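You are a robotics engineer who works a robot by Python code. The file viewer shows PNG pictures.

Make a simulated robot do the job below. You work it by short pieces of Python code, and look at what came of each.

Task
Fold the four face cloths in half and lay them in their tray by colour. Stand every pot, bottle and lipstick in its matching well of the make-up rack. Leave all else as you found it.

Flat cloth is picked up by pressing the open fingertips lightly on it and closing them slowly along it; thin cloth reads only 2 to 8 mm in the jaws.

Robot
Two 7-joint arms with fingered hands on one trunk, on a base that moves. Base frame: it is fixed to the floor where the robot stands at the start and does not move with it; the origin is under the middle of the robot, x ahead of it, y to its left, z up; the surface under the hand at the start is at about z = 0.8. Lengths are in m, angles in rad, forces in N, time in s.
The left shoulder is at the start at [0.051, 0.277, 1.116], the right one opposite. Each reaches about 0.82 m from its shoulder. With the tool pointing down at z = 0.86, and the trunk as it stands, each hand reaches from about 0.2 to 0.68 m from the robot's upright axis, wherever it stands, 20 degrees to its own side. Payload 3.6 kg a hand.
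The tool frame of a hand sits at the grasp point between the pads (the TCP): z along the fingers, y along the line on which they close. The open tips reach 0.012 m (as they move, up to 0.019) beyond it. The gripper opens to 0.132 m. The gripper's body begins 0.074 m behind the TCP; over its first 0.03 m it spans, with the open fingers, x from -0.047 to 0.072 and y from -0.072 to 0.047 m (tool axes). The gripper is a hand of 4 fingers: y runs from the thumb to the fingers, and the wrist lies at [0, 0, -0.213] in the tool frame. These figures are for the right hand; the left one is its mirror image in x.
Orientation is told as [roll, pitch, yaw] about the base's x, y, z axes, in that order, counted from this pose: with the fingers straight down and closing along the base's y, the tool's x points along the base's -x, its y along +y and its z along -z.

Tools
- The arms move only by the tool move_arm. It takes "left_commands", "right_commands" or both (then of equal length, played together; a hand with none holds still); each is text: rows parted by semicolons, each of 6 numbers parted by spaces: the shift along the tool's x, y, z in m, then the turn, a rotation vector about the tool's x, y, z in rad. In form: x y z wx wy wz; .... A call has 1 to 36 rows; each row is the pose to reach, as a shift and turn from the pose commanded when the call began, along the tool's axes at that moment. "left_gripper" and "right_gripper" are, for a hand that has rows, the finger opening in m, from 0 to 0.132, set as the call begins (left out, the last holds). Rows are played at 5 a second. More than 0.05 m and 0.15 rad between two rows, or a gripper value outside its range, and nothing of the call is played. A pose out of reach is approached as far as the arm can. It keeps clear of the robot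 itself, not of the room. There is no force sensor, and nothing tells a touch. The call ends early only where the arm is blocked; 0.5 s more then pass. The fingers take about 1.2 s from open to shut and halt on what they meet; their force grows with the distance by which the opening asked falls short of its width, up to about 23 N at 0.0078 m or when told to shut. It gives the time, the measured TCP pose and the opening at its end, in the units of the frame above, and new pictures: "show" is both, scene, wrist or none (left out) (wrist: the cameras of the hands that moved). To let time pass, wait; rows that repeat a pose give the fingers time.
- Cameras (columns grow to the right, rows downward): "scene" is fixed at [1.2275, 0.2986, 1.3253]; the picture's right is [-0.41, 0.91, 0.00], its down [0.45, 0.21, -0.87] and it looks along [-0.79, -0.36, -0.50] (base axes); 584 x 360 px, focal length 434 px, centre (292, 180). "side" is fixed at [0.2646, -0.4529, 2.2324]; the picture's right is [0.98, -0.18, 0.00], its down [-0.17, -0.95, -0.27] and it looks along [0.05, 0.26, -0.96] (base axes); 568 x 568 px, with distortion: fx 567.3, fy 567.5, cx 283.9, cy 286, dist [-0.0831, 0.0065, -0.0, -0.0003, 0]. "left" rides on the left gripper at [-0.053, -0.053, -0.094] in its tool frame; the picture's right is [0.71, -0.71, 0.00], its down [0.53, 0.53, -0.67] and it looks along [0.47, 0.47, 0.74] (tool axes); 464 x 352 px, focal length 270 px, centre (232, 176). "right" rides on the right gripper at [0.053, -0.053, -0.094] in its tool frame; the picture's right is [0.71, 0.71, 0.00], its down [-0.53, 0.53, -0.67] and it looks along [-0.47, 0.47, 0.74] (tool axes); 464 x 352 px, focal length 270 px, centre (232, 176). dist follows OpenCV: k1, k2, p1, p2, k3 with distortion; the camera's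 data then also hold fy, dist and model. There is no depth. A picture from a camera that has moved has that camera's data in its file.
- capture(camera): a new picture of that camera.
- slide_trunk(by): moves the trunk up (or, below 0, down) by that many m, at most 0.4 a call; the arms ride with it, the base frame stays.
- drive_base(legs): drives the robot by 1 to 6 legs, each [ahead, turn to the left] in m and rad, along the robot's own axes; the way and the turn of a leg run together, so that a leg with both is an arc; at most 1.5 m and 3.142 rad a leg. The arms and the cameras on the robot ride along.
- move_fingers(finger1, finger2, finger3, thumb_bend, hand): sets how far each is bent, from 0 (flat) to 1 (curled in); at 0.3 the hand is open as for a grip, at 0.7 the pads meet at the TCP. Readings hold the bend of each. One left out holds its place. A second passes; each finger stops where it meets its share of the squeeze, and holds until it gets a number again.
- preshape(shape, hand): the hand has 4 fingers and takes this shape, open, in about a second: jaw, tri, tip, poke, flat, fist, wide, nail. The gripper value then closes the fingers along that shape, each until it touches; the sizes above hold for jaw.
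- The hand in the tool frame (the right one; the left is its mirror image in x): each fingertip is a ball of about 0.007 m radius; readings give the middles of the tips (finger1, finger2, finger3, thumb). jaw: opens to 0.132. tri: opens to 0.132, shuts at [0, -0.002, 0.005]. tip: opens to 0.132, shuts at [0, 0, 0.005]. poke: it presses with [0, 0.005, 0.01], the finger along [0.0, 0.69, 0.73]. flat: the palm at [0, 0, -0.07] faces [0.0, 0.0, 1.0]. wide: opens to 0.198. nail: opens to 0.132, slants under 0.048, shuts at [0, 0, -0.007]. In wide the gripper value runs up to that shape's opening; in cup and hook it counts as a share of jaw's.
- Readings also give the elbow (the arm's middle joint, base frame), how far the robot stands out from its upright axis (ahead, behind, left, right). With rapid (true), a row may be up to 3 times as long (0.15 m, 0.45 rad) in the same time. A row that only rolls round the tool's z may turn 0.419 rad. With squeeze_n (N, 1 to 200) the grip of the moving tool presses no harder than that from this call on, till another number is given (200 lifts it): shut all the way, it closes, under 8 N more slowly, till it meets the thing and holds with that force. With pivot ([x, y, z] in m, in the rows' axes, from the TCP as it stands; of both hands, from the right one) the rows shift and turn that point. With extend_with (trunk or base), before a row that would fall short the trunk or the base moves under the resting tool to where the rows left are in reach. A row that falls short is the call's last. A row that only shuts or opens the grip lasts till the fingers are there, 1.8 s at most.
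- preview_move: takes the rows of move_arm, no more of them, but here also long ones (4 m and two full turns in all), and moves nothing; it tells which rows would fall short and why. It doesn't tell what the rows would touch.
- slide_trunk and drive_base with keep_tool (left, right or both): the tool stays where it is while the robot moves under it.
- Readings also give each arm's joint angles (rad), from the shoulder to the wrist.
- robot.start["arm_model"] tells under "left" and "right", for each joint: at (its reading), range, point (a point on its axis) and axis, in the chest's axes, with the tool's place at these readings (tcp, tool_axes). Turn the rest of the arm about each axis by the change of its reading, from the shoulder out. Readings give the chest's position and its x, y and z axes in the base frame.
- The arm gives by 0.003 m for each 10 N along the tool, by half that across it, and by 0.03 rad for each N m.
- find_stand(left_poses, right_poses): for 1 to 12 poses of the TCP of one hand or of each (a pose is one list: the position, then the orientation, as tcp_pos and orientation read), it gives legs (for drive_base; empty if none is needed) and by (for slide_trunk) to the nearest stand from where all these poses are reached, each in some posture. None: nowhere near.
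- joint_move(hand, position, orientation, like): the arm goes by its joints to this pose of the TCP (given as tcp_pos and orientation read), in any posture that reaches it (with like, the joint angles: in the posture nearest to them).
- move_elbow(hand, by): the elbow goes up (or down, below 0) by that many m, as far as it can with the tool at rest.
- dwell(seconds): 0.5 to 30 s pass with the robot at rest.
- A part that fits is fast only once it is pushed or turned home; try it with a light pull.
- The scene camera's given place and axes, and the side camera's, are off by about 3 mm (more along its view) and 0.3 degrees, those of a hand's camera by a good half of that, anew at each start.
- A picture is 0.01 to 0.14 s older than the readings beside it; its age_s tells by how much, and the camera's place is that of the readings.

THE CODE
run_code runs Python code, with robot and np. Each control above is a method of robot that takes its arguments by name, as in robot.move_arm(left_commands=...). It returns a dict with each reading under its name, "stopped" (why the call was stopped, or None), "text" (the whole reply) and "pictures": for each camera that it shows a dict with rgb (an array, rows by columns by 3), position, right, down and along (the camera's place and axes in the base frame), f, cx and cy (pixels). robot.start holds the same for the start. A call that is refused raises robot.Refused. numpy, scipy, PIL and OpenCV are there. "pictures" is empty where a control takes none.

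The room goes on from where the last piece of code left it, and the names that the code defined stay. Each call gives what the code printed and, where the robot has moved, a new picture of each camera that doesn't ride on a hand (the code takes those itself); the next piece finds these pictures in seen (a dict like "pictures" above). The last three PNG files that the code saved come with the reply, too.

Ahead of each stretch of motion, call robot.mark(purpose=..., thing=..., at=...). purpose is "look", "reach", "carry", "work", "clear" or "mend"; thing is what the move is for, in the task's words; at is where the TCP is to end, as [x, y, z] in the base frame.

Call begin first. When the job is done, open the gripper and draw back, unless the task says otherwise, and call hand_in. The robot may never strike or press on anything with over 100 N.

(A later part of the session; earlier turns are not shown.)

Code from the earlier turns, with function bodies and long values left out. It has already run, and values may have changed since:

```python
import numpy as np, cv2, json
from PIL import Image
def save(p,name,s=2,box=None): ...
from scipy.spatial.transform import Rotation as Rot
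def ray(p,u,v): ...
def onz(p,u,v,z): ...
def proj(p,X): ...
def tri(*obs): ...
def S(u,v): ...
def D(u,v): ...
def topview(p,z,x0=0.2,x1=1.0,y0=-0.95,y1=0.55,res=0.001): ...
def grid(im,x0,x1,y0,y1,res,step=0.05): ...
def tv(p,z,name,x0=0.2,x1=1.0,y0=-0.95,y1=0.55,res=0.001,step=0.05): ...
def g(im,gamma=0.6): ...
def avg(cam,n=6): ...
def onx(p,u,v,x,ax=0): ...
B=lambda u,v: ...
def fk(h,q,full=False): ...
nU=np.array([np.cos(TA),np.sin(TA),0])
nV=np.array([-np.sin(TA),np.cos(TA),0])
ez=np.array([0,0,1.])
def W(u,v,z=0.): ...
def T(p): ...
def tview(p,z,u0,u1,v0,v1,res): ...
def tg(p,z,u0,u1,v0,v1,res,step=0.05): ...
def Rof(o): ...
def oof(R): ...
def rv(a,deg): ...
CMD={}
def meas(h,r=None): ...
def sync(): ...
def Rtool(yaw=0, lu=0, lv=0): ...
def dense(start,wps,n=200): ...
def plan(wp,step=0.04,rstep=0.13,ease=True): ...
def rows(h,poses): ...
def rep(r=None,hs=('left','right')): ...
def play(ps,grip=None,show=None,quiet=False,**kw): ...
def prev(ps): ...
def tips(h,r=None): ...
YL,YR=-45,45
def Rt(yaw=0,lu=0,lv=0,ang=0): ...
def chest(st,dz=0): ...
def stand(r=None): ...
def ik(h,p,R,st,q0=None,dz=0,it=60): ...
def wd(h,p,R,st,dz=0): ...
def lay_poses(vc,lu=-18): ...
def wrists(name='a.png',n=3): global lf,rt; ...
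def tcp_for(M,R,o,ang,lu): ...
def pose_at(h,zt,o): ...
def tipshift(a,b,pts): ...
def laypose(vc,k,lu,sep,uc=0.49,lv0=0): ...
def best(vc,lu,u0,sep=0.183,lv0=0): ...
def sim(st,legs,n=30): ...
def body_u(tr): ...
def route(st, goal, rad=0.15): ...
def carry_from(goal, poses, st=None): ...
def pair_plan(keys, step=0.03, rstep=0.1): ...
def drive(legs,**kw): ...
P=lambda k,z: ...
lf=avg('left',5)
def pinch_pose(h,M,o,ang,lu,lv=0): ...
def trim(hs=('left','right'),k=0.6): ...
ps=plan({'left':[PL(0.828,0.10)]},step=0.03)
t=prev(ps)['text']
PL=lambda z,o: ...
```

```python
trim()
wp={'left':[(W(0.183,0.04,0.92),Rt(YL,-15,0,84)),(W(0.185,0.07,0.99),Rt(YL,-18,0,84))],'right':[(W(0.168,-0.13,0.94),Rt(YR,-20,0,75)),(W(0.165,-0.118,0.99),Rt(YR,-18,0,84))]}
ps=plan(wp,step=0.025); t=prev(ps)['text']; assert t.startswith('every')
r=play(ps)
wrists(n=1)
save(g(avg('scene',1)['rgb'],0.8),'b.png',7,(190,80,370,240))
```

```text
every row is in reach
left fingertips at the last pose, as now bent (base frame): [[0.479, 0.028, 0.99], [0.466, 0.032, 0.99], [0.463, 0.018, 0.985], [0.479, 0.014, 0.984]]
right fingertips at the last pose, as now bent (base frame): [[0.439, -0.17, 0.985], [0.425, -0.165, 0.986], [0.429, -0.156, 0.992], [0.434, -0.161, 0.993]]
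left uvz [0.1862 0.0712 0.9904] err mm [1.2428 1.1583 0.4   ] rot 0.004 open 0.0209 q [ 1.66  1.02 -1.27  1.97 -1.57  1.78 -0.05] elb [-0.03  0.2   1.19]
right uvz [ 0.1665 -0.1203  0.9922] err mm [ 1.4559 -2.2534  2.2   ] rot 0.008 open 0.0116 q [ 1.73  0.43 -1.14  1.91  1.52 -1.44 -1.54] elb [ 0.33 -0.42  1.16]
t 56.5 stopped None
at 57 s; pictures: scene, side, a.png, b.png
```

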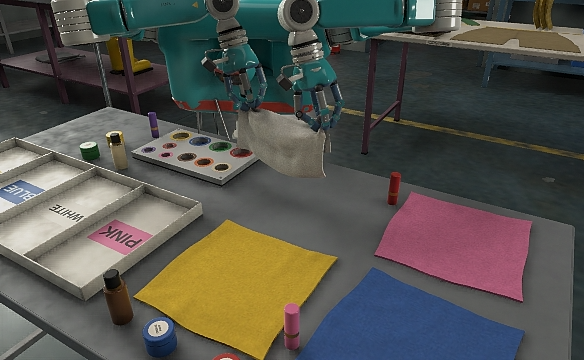

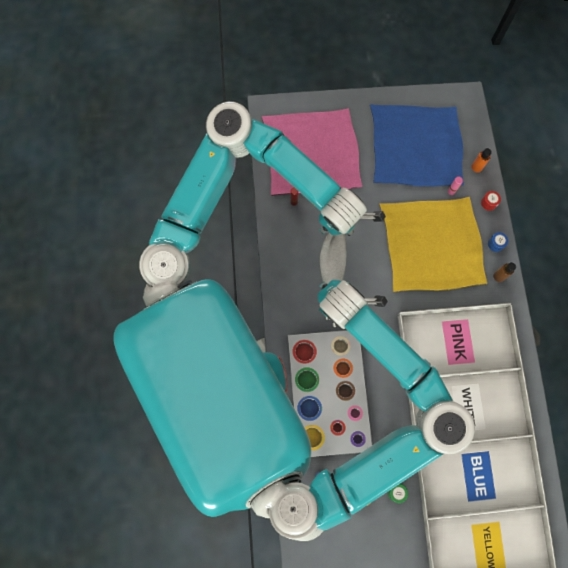

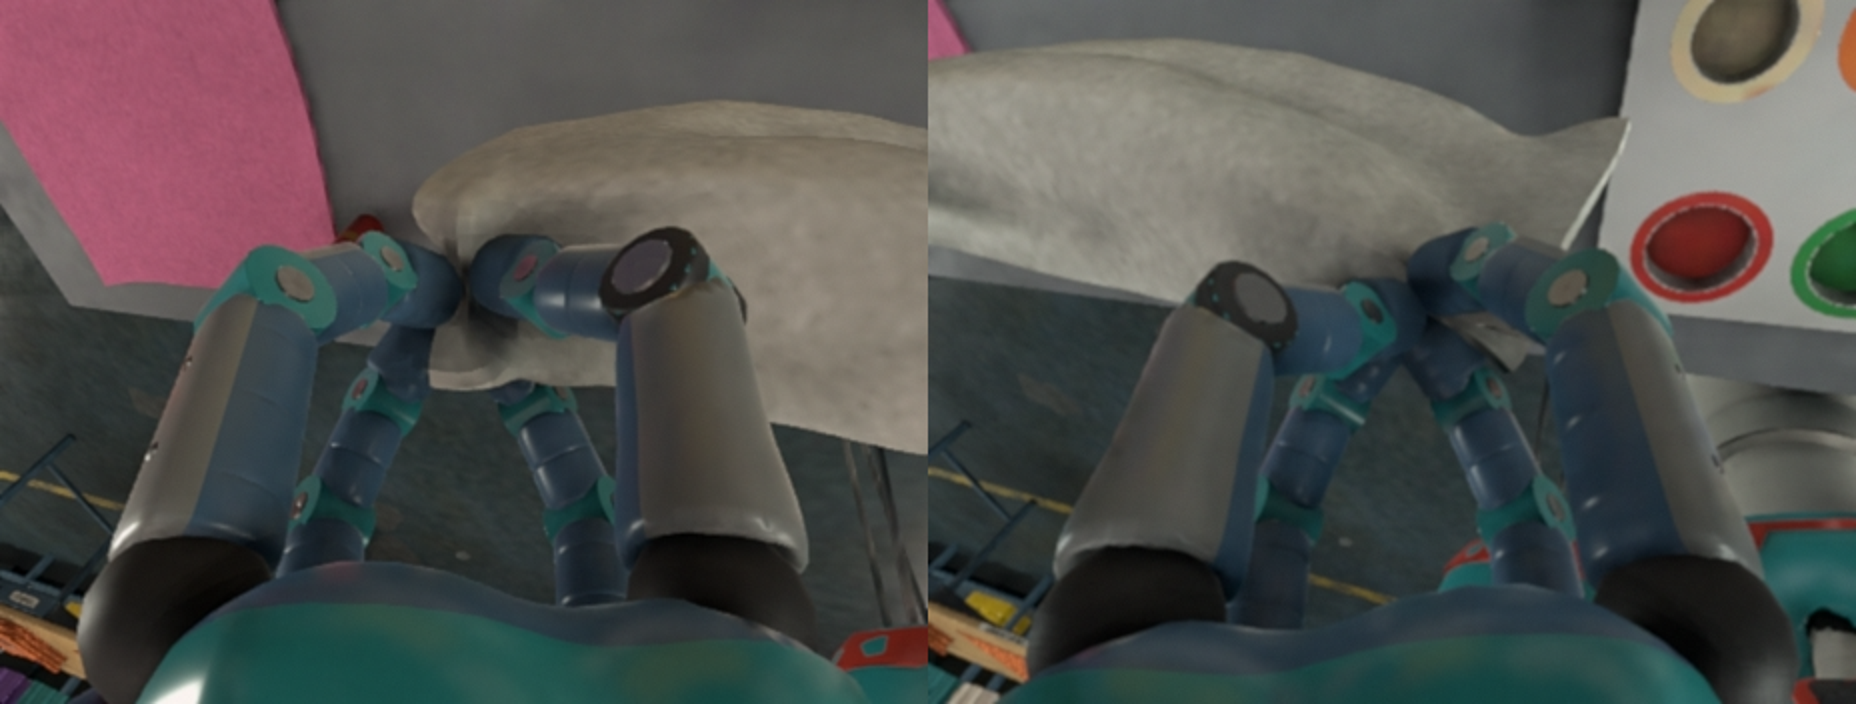

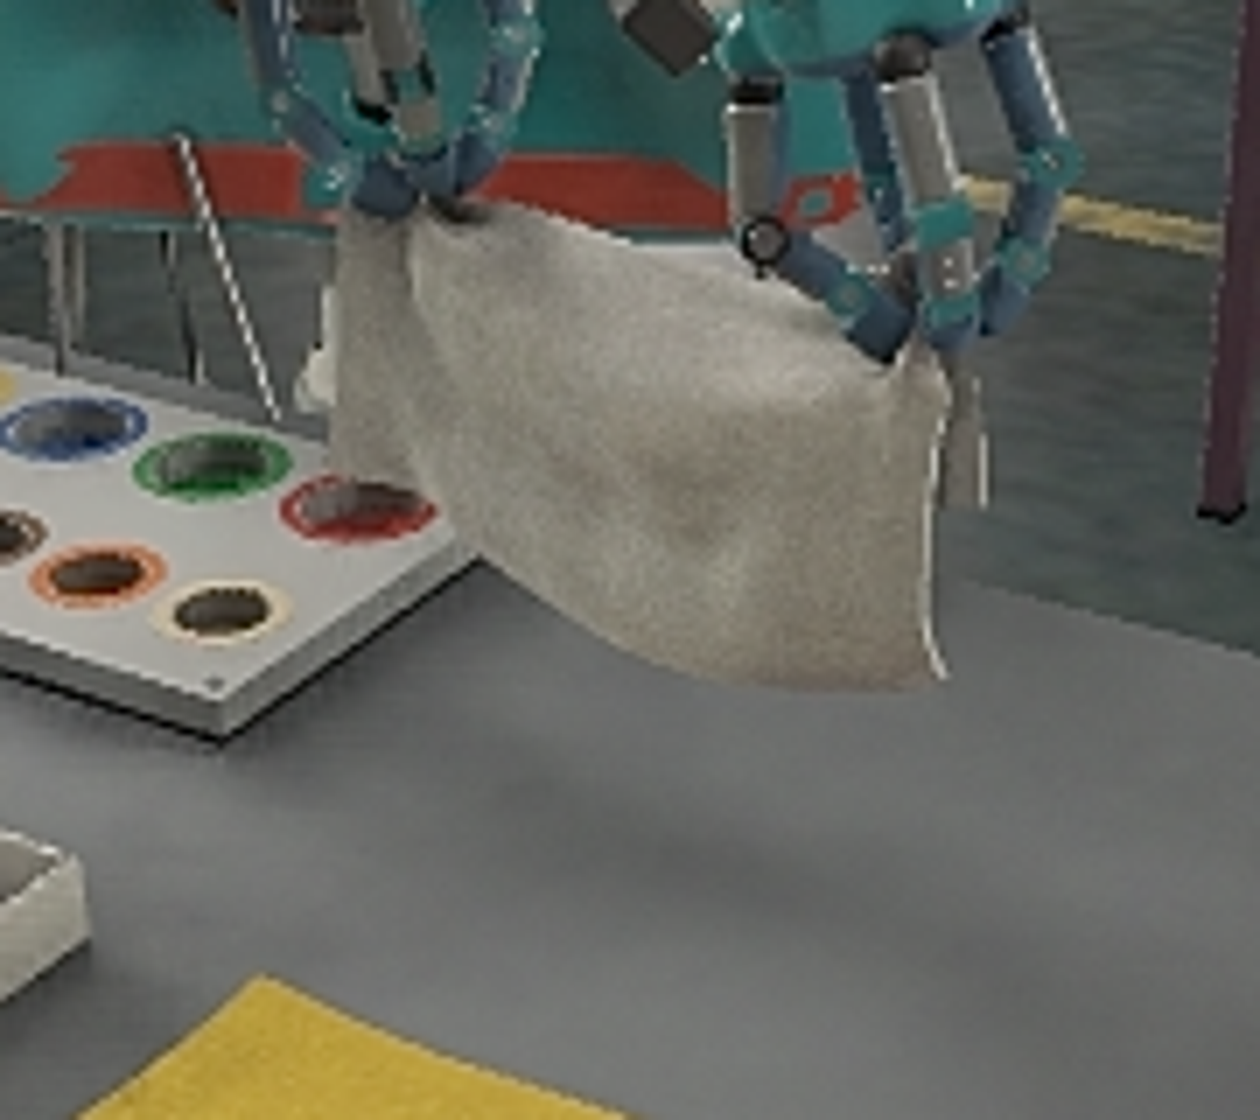

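```python
sc=avg('scene',8); sd=avg('side',6); lf=avg('left',4); rt=avg('right',4)
im=sc['rgb'][95:190,225:345].astype(float); im=np.clip((im-25)*1.6,0,255).astype(np.uint8)
Image.fromarray(im).resize((120*14,95*14),Image.LANCZOS).save('a.png')
save(sd,'b.png',9,(285,190,395,340))
print(robot.capture(camera='scene').keys()); print(tips('left'),tips('right'))
for px in [(325,177),(330.7,152),(237,147),(233,136)]:
    print(px,[T(onx(sc,*px,x)).round(3).tolist() for x in (0.44,0.46,0.48)])
```

```text
dict_keys(['stopped', 'text', 'taken', 'pictures'])
[[0.1933 0.0778 0.9899]
 [0.1803 0.0796 0.9894]
 [0.1772 0.0648 0.9858]
 [0.1944 0.062  0.9843]] [[ 0.1744 -0.1275  0.9853]
 [ 0.1606 -0.1236  0.9876]
 [ 0.1625 -0.1145  0.9919]
 [ 0.1678 -0.1186  0.993 ]]
(325, 177) [[0.155, 0.064, 0.855], [0.174, 0.073, 0.867], [0.193, 0.082, 0.879]]
(330.7, 152) [[0.154, 0.074, 0.918], [0.173, 0.083, 0.929], [0.192, 0.091, 0.939]]
(237, 147) [[0.177, -0.157, 0.884], [0.196, -0.143, 0.895], [0.214, -0.128, 0.906]]
(233, 136) [[0.178, -0.166, 0.911], [0.196, -0.151, 0.921], [0.215, -0.136, 0.932]]
at 58 s; pictures: a.png, b.png
```

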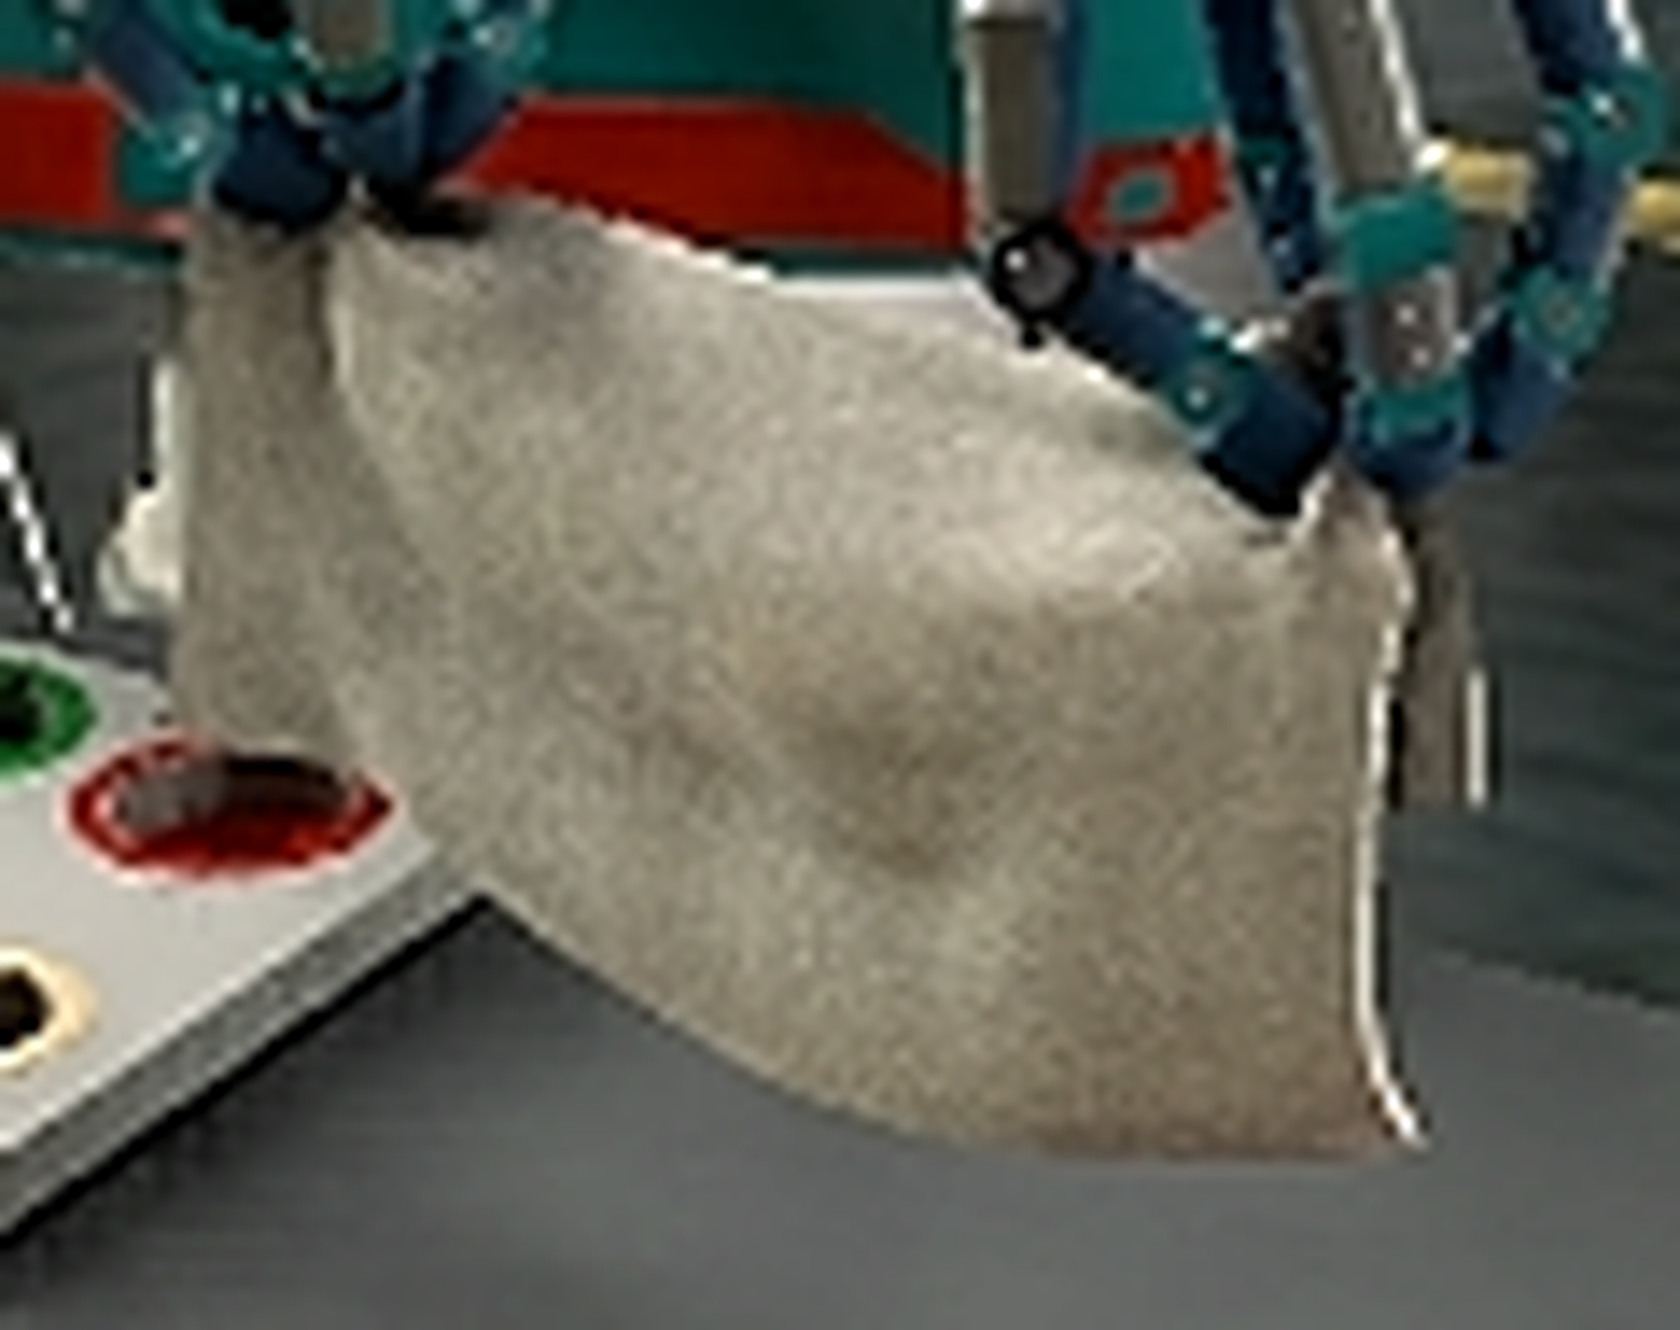

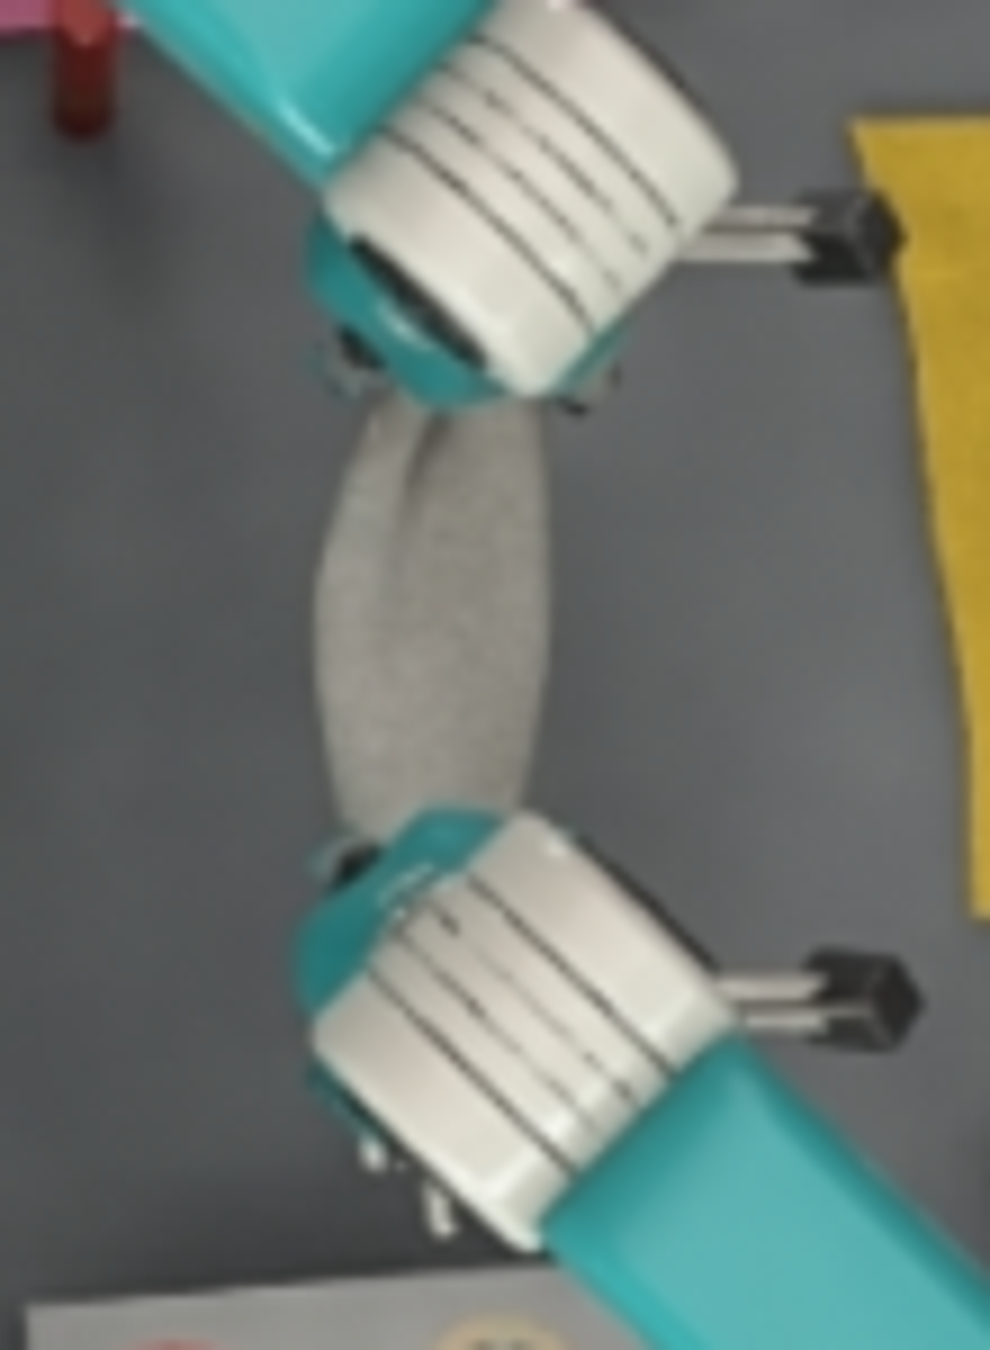

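```python
trim()
robot.mark(purpose='mend',thing='white face cloth',at=W(0.265,0.10,0.83).tolist())
def key(u,z,lv,sep=0.2,vm=0.0,du=0):
    return {'left':(W(u+du,vm+sep/2,z),Rt(YL,-17,lv,88)),'right':(W(u,vm-sep/2,z),Rt(YR,-17,lv,88))}
keys=[key(0.135,0.965,0,0.197,-0.008),key(0.15,0.935,-3),key(0.195,0.905,-8,du=0.005),key(0.235,0.865,-14,du=0.012),key(0.258,0.83,-18,du=0.02)]
ps=plan({h:[k[h] for k in keys] for h in ('left','right')},step=0.022); t=prev(ps)['text']; assert t.startswith('every')
r=play(ps)
wrists(n=1)
sc=avg('scene',3); save(g(sc['rgb'],0.8),'b.png',8,(200,120,390,260))
sd=avg('side',2); Image.fromarray(tg(sd,0.808,0,0.45,-0.25,0.3,0.0005)).save('c.png')
```

```text
every row is in reach
left fingertips at the last pose, as now bent (base frame): [[0.574, 0.049, 0.828], [0.561, 0.052, 0.831], [0.557, 0.038, 0.828], [0.573, 0.035, 0.821]]
right fingertips at the last pose, as now bent (base frame): [[0.531, -0.159, 0.821], [0.518, -0.155, 0.827], [0.522, -0.146, 0.831], [0.527, -0.151, 0.83]]
left uvz [0.279  0.0983 0.8316] err mm [ 1.0052 -1.6944  1.6   ] rot 0.005 open 0.0181 q [ 1.48  0.53 -1.47  1.1  -1.69  1.74 -0.45] elb [0.07 0.12 1.09]
right uvz [ 0.258  -0.0986  0.8301] err mm [-0.0464  1.4414  0.1   ] rot 0.006 open 0.0115 q [ 1.33  0.41 -1.22  1.45  1.59 -1.22 -2.18] elb [ 0.33 -0.45  1.04]
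t 61.5 stopped None
at 62 s; pictures: scene, side, a.png, b.png, c.png
```

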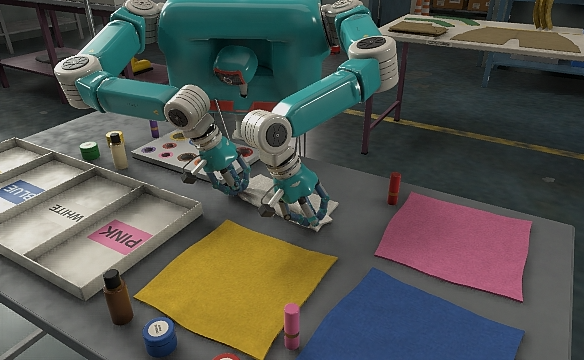

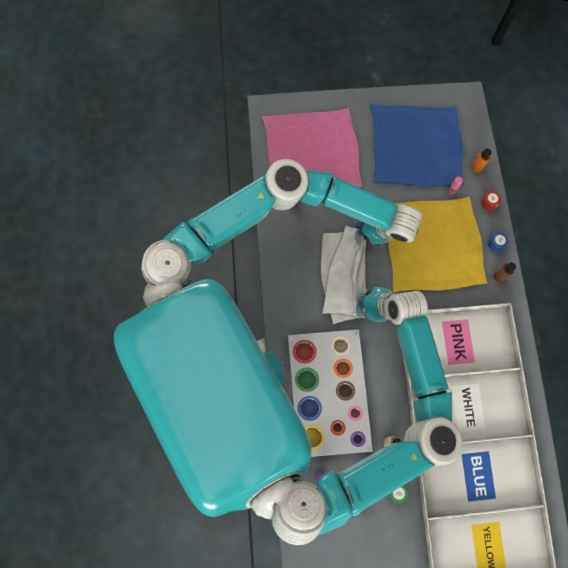

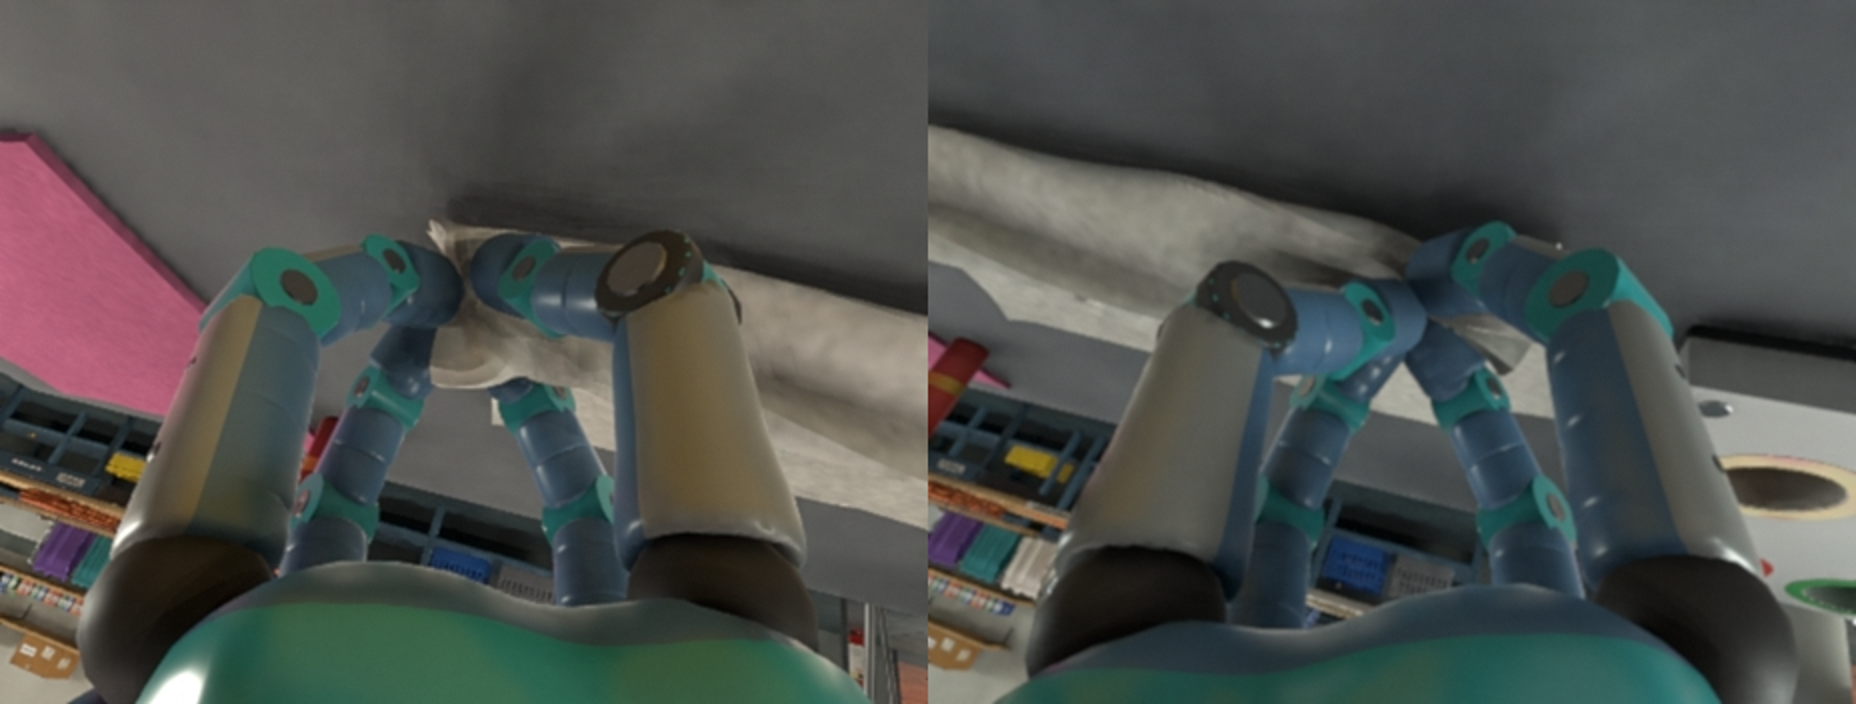

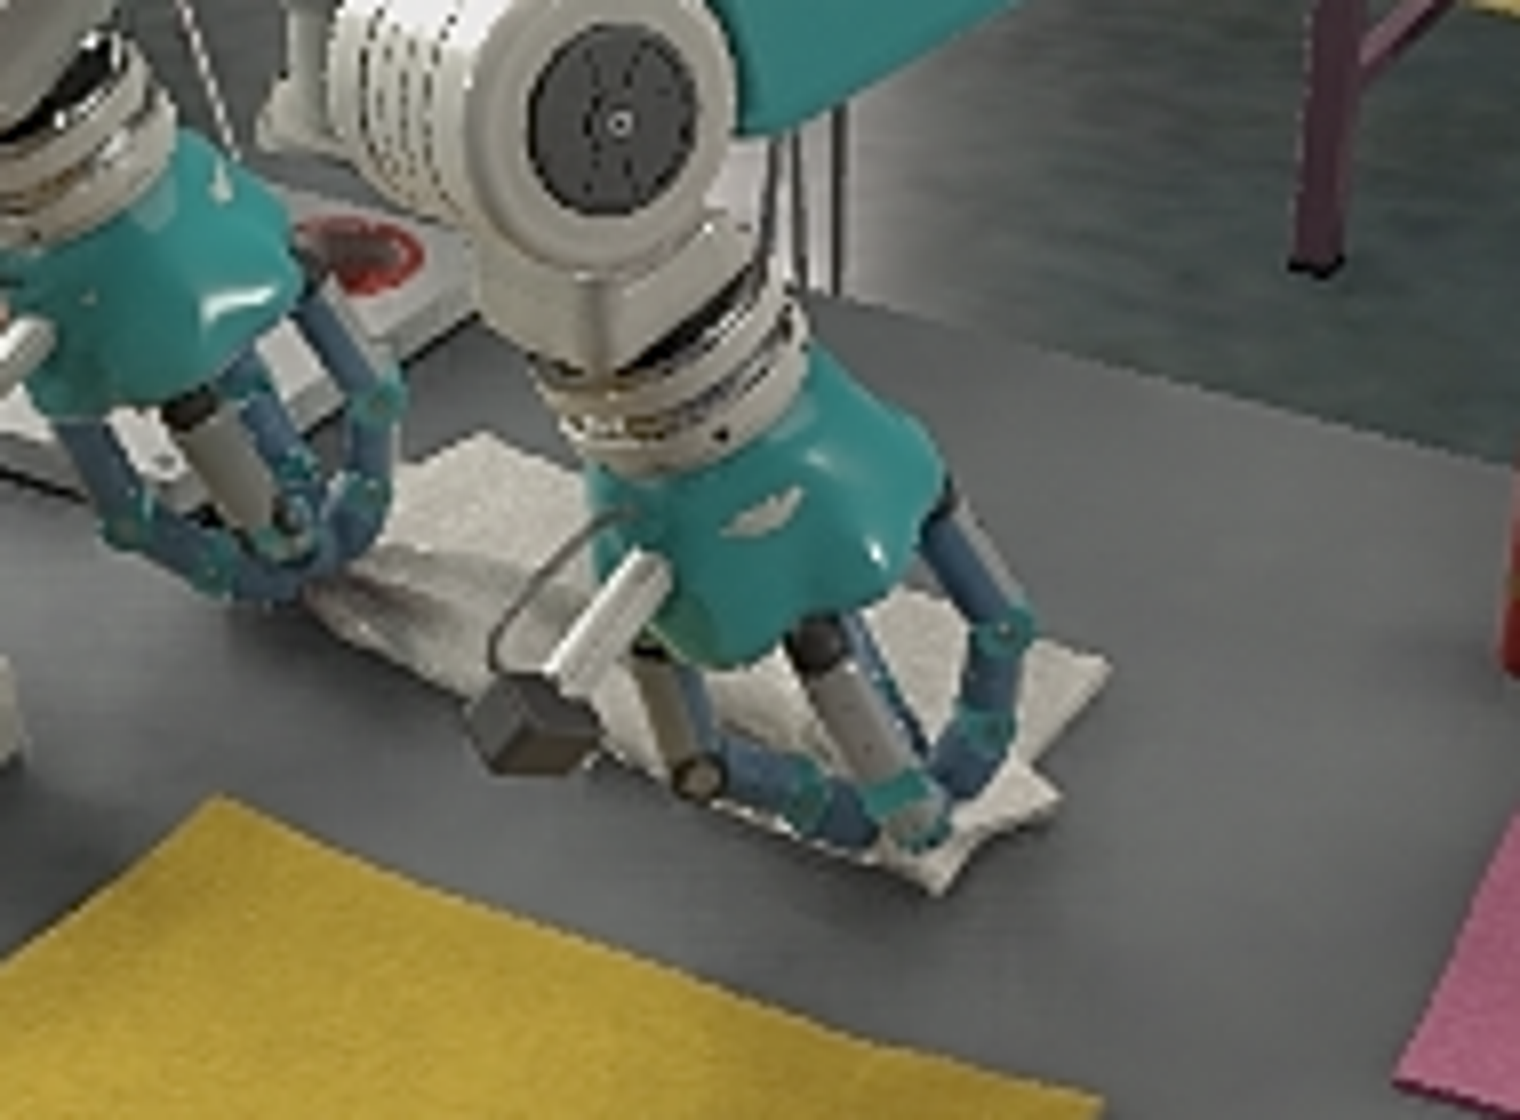

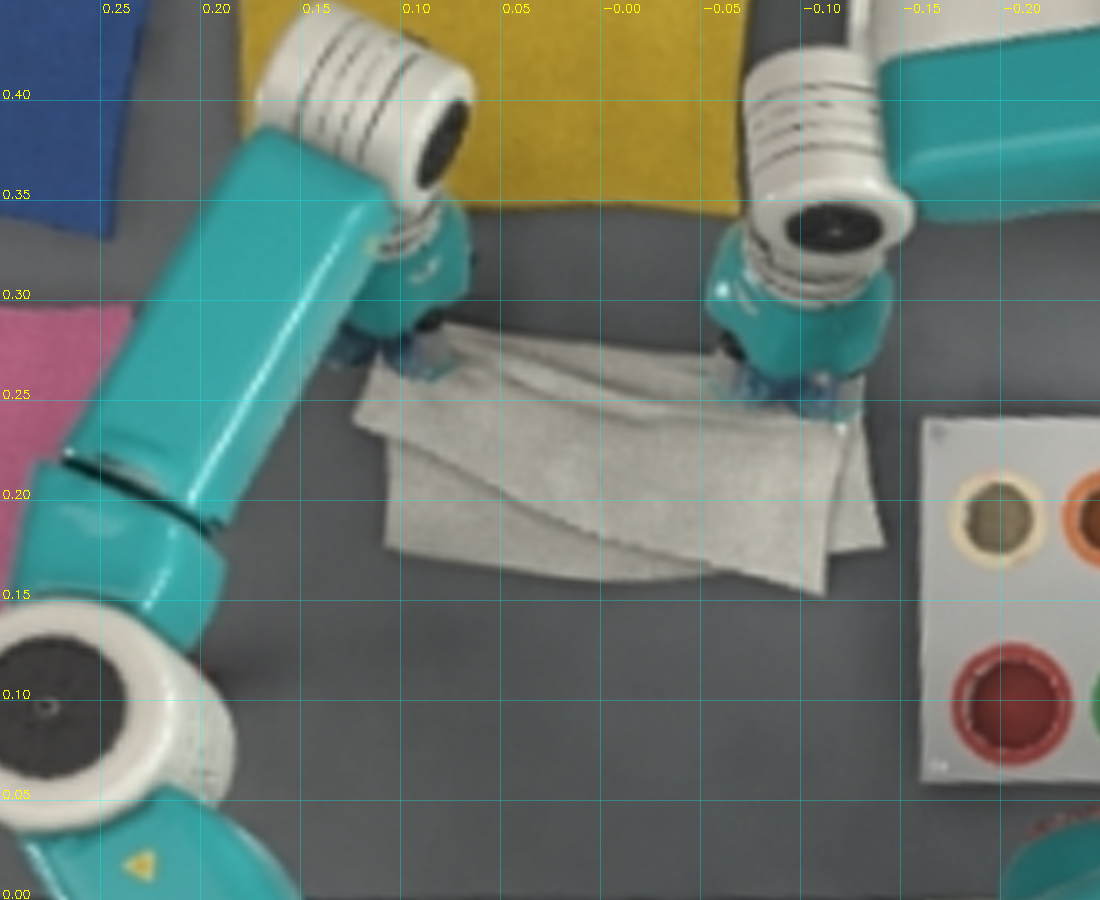

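```python
r=play({h:[CMD[h]]*2 for h in ('left','right')},grip={'left':0.05,'right':0.05})
wp={'left':[(CMD['left'][0]+ez*0.03+nU*0.005,CMD['left'][1]),(W(0.26,0.14,0.92),Rt(YL,-5,0,88))],'right':[(CMD['right'][0]+ez*0.03+nU*0.005,CMD['right'][1]),(W(0.28,-0.14,0.92),Rt(YR,-15,0,88))]}
r=play(plan(wp,step=0.03))
wrists(n=2)
sc=avg('scene',3); save(g(sc['rgb'],0.8),'b.png',8,(200,120,390,260))
sd=avg('side',3); Image.fromarray(np.concatenate([tg(p,0.808,0.05,0.40,-0.2,0.2,0.0005) for p in (sd,sc)],1)).save('c.png')
```

```text
left uvz [0.279  0.0987 0.8318] err mm [ 0.9655 -1.2963  1.8   ] rot 0.005 open 0.0501 q [ 1.48  0.53 -1.47  1.1  -1.69  1.74 -0.45] elb [0.07 0.12 1.09]
right uvz [ 0.258  -0.0986  0.8299] err mm [-0.0464  1.4414 -0.1   ] rot 0.006 open 0.0511 q [ 1.33  0.41 -1.22  1.45  1.59 -1.22 -2.18] elb [ 0.33 -0.45  1.04]
t 62.7 stopped None
left uvz [0.2608 0.1393 0.9185] err mm [ 0.8434 -0.6955 -1.5   ] rot 0.003 open 0.0501 q [ 1.48  0.95 -1.26  1.49 -1.58  1.59 -0.42] elb [-0.02  0.21  1.13]
right uvz [ 0.2799 -0.1385  0.9194] err mm [-0.0734  1.5264 -0.6   ] rot 0.007 open 0.0513 q [ 1.55  0.58 -1.23  1.75  1.49 -1.35 -1.96] elb [ 0.35 -0.48  1.12]
t 64.4 stopped None
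at 64 s; pictures: scene, side, a.png, b.png, c.png
```

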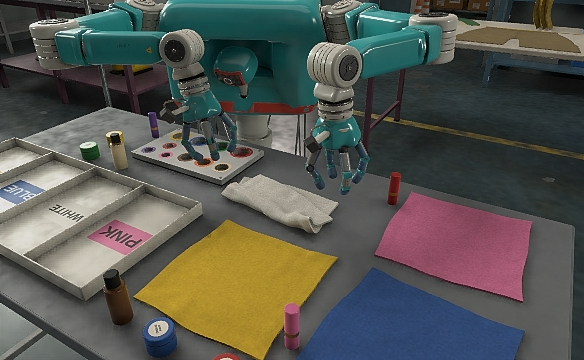

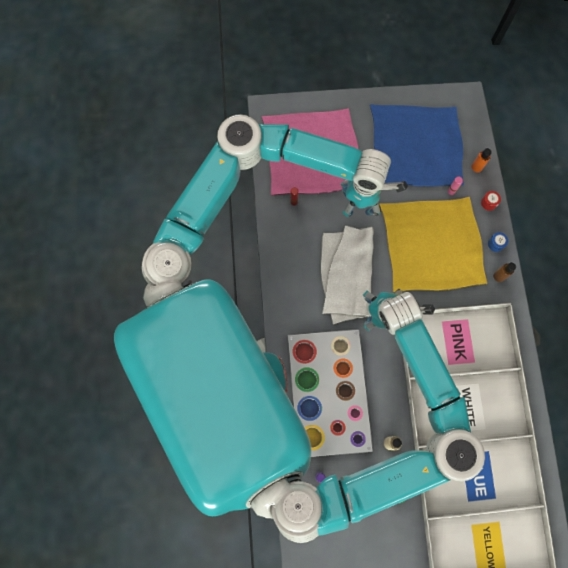

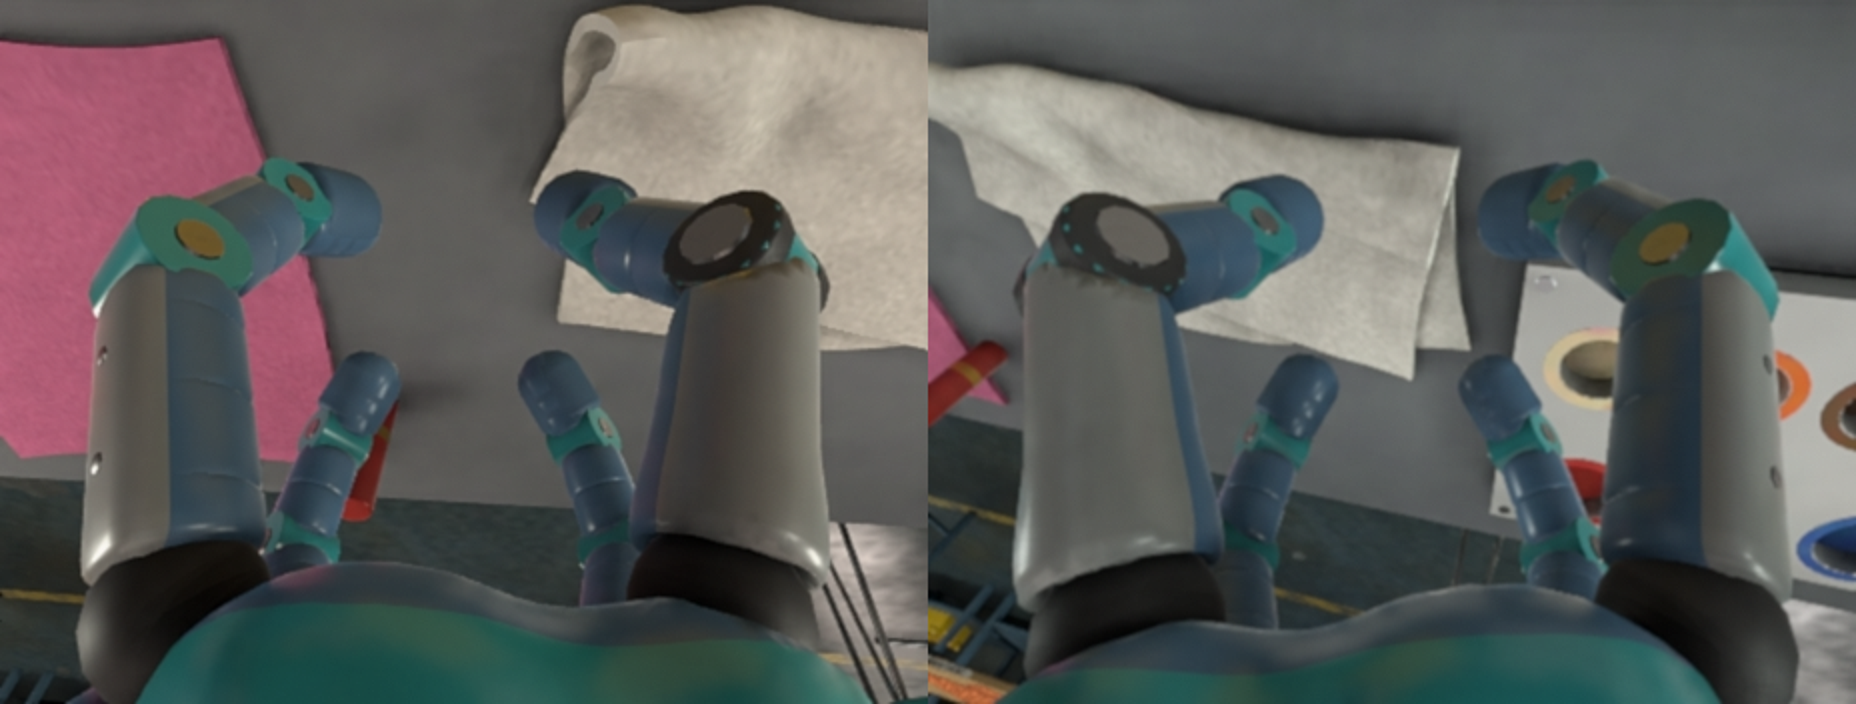

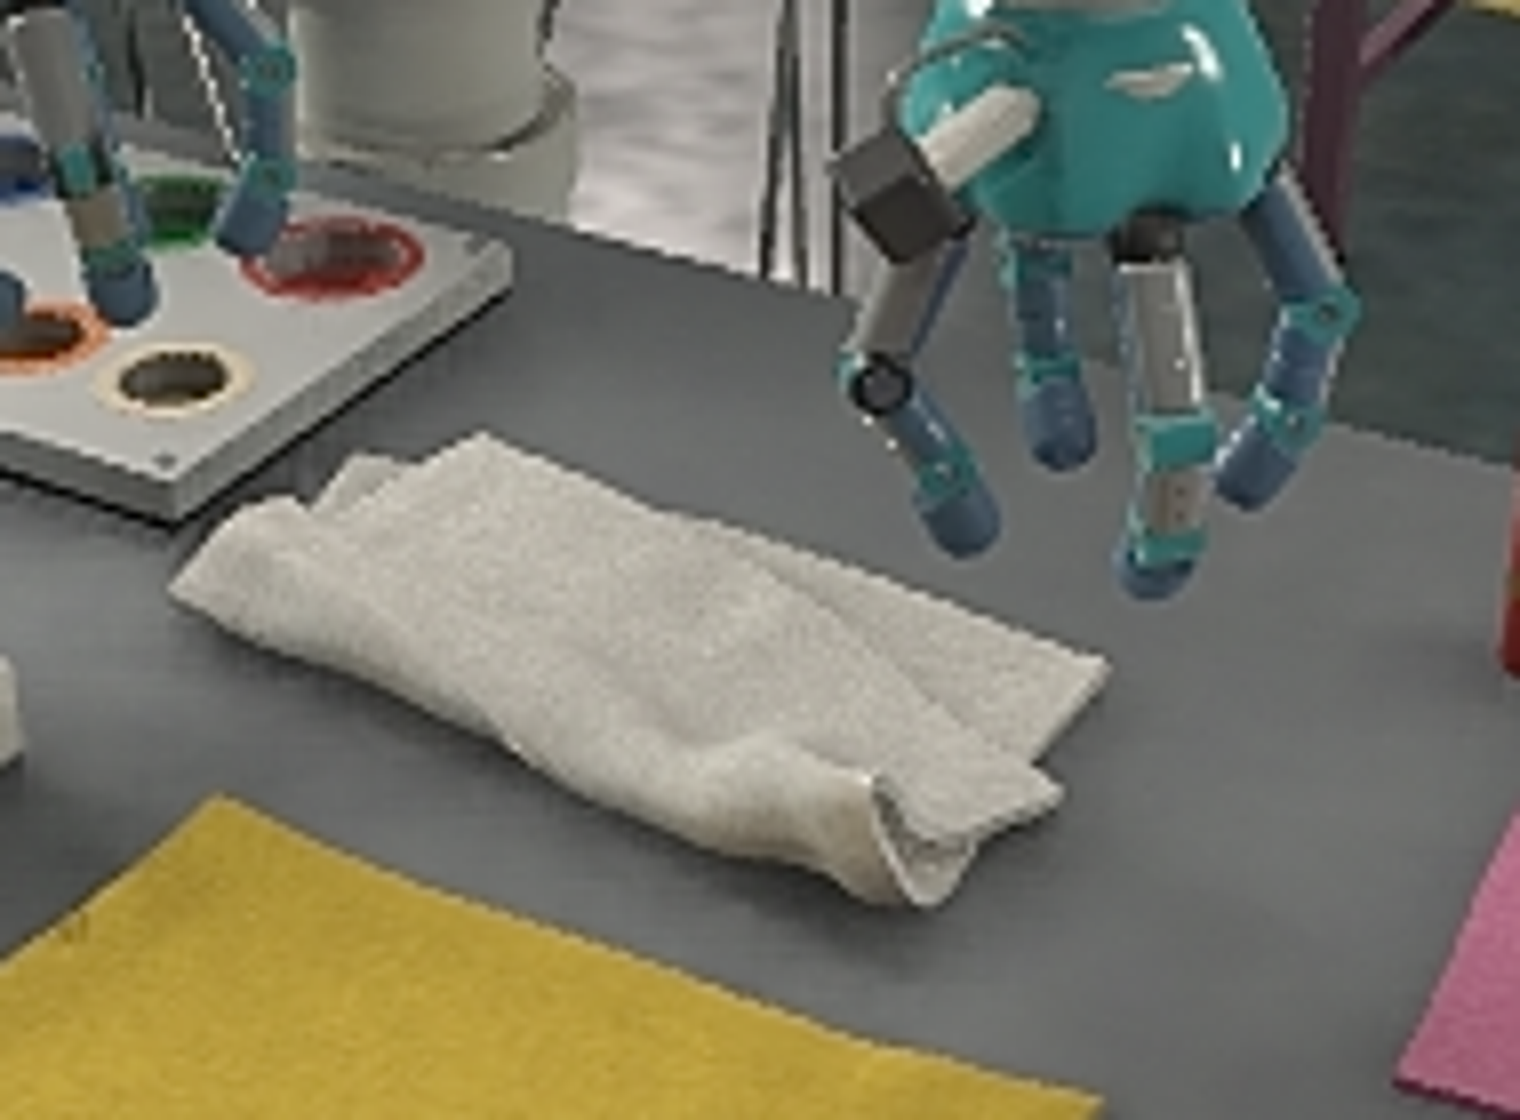

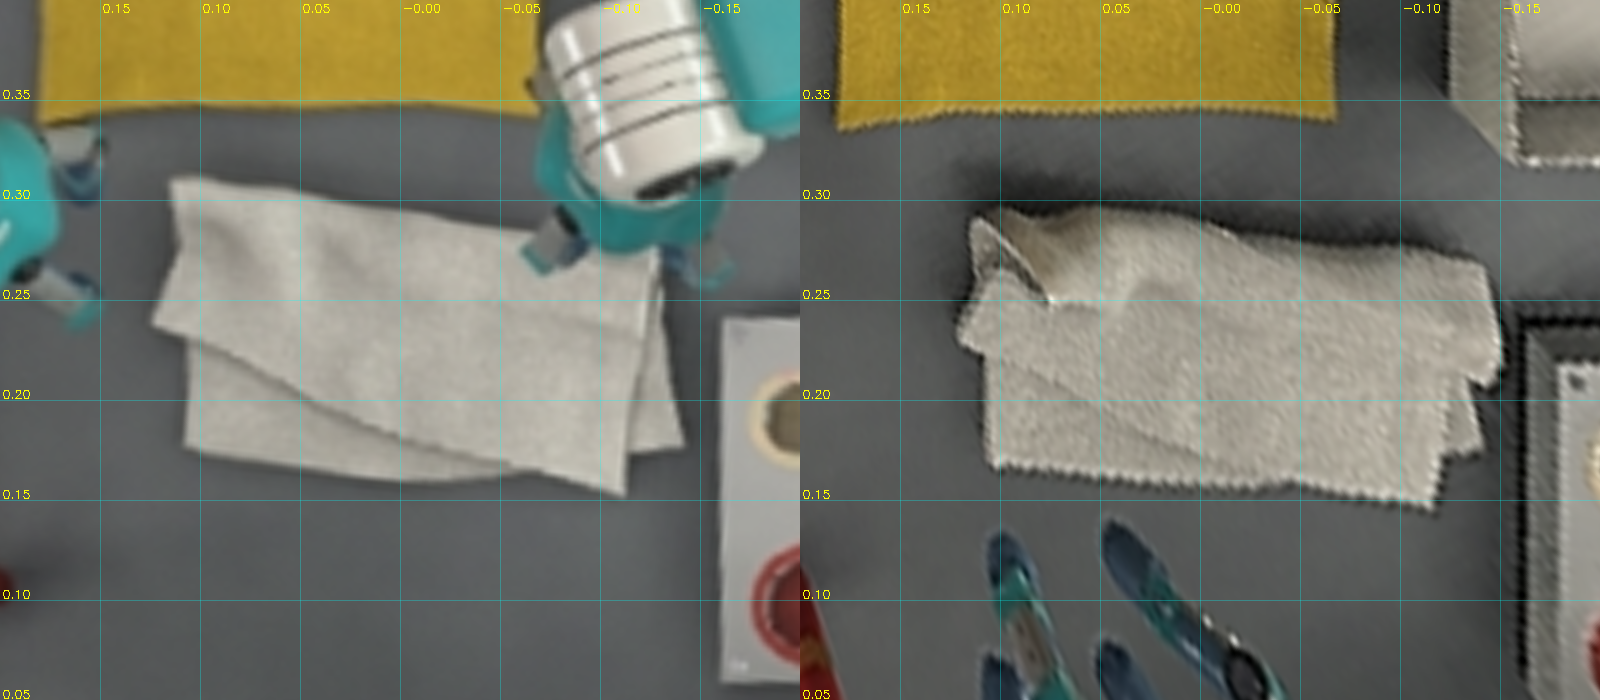

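```python
for n,p,px in [('top-left',lf,(531/2,202/2)),('bot-left',lf,(558/2,321/2)),('edge',lf,(562/2,135/2)),('top-right',rt,((1412-928)/2,380/2)),('bot-right',rt,((1470-928)/2,349/2))]:
    print(n,T(onz(p,*px,0.805)))
Image.fromarray(tg(lf,0.805,0.14,0.34,0.0,0.2,0.0002,0.01)).save('a.png')
```

```text
top-left [0.2316 0.1222 0.805 ]
bot-left [0.1696 0.1065 0.805 ]
edge [0.2587 0.1118 0.805 ]
top-right [ 0.1483 -0.115   0.805 ]
bot-right [ 0.1767 -0.1452  0.805 ]
at 64 s; pictures: a.png
```

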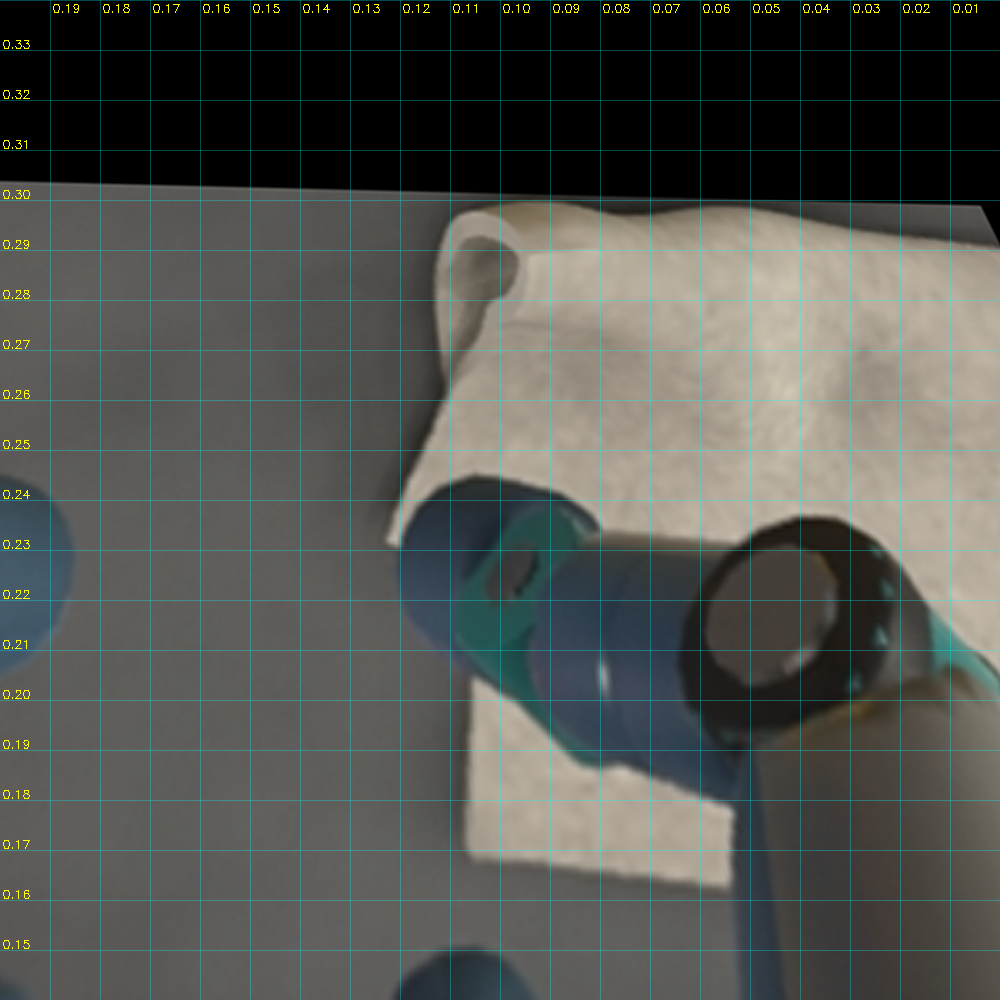

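```python
trim()
Rk=Rt(YL,-12,-12,88)
def thumb_pose(u,v,z,o=0.04,R=Rk): return (W(u,v,z)-R@np.array([0,-(o/2+0.007),0.005]),R)
robot.mark(purpose='mend',thing='white face cloth',at=thumb_pose(0.172,0.1115,0.81)[0].tolist())
ps=plan({'left':[thumb_pose(0.236,0.116,0.85),thumb_pose(0.236,0.1135,0.822)]},step=0.03); t=prev(ps)['text']; assert t.startswith('every')
r=play(ps,grip={'left':0.04}); print(tips('left').round(4).tolist())
trim(['left'],1.0)
r=play({'left':[thumb_pose(0.236,0.1135,0.815),thumb_pose(0.236,0.1135,0.809)]}); print(tips('left').round(4).tolist())
wrists('c.png',1)
r=play({'left':[thumb_pose(u,0.113,0.809) for u in (0.229,0.221,0.213,0.205)]}); print(tips('left').round(4).tolist())
wrists(n=1)
sc=avg('scene',3); save(g(sc['rgb'],0.8),'b.png',8,(200,120,390,260))
```

```text
every row is in reach
left fingertips at the last pose, as now bent (base frame): [[0.537, 0.101, 0.83], [0.493, 0.107, 0.84], [0.485, 0.064, 0.83], [0.529, 0.058, 0.82]]
left uvz [0.22   0.1309 0.8345] err mm [ 0.1825 -0.8078 -0.136 ] rot 0.003 open 0.0394 q [ 1.4   0.85 -1.4   1.51 -1.68  1.65 -0.33] elb [0.  0.2 1.1]
t 65.8 stopped None
[[0.2387, 0.149, 0.829], [0.2024, 0.1505, 0.8384], [0.1997, 0.1152, 0.8298], [0.2359, 0.1131, 0.8223]]
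left uvz [0.2204 0.1317 0.8229] err mm [0.6006 0.0379 1.264 ] rot 0.005 open 0.0404 q [ 1.39  0.84 -1.41  1.5  -1.7   1.63 -0.34] elb [0.   0.2  1.09]
t 67.4 stopped None
[[0.2392, 0.1497, 0.8174], [0.203, 0.1514, 0.8268], [0.2, 0.1162, 0.8182], [0.2361, 0.114, 0.8109]]
left uvz [0.1903 0.1324 0.8232] err mm [1.4909 1.1504 1.564 ] rot 0.007 open 0.0397 q [ 1.37  0.93 -1.43  1.65 -1.69  1.61 -0.27] elb [-0.02  0.21  1.1 ]
t 68.6 stopped None
[[0.2092, 0.1503, 0.8178], [0.1728, 0.1521, 0.8271], [0.1699, 0.1168, 0.8184], [0.2076, 0.1132, 0.8088]]
at 69 s; pictures: scene, side, c.png, a.png, b.png
```

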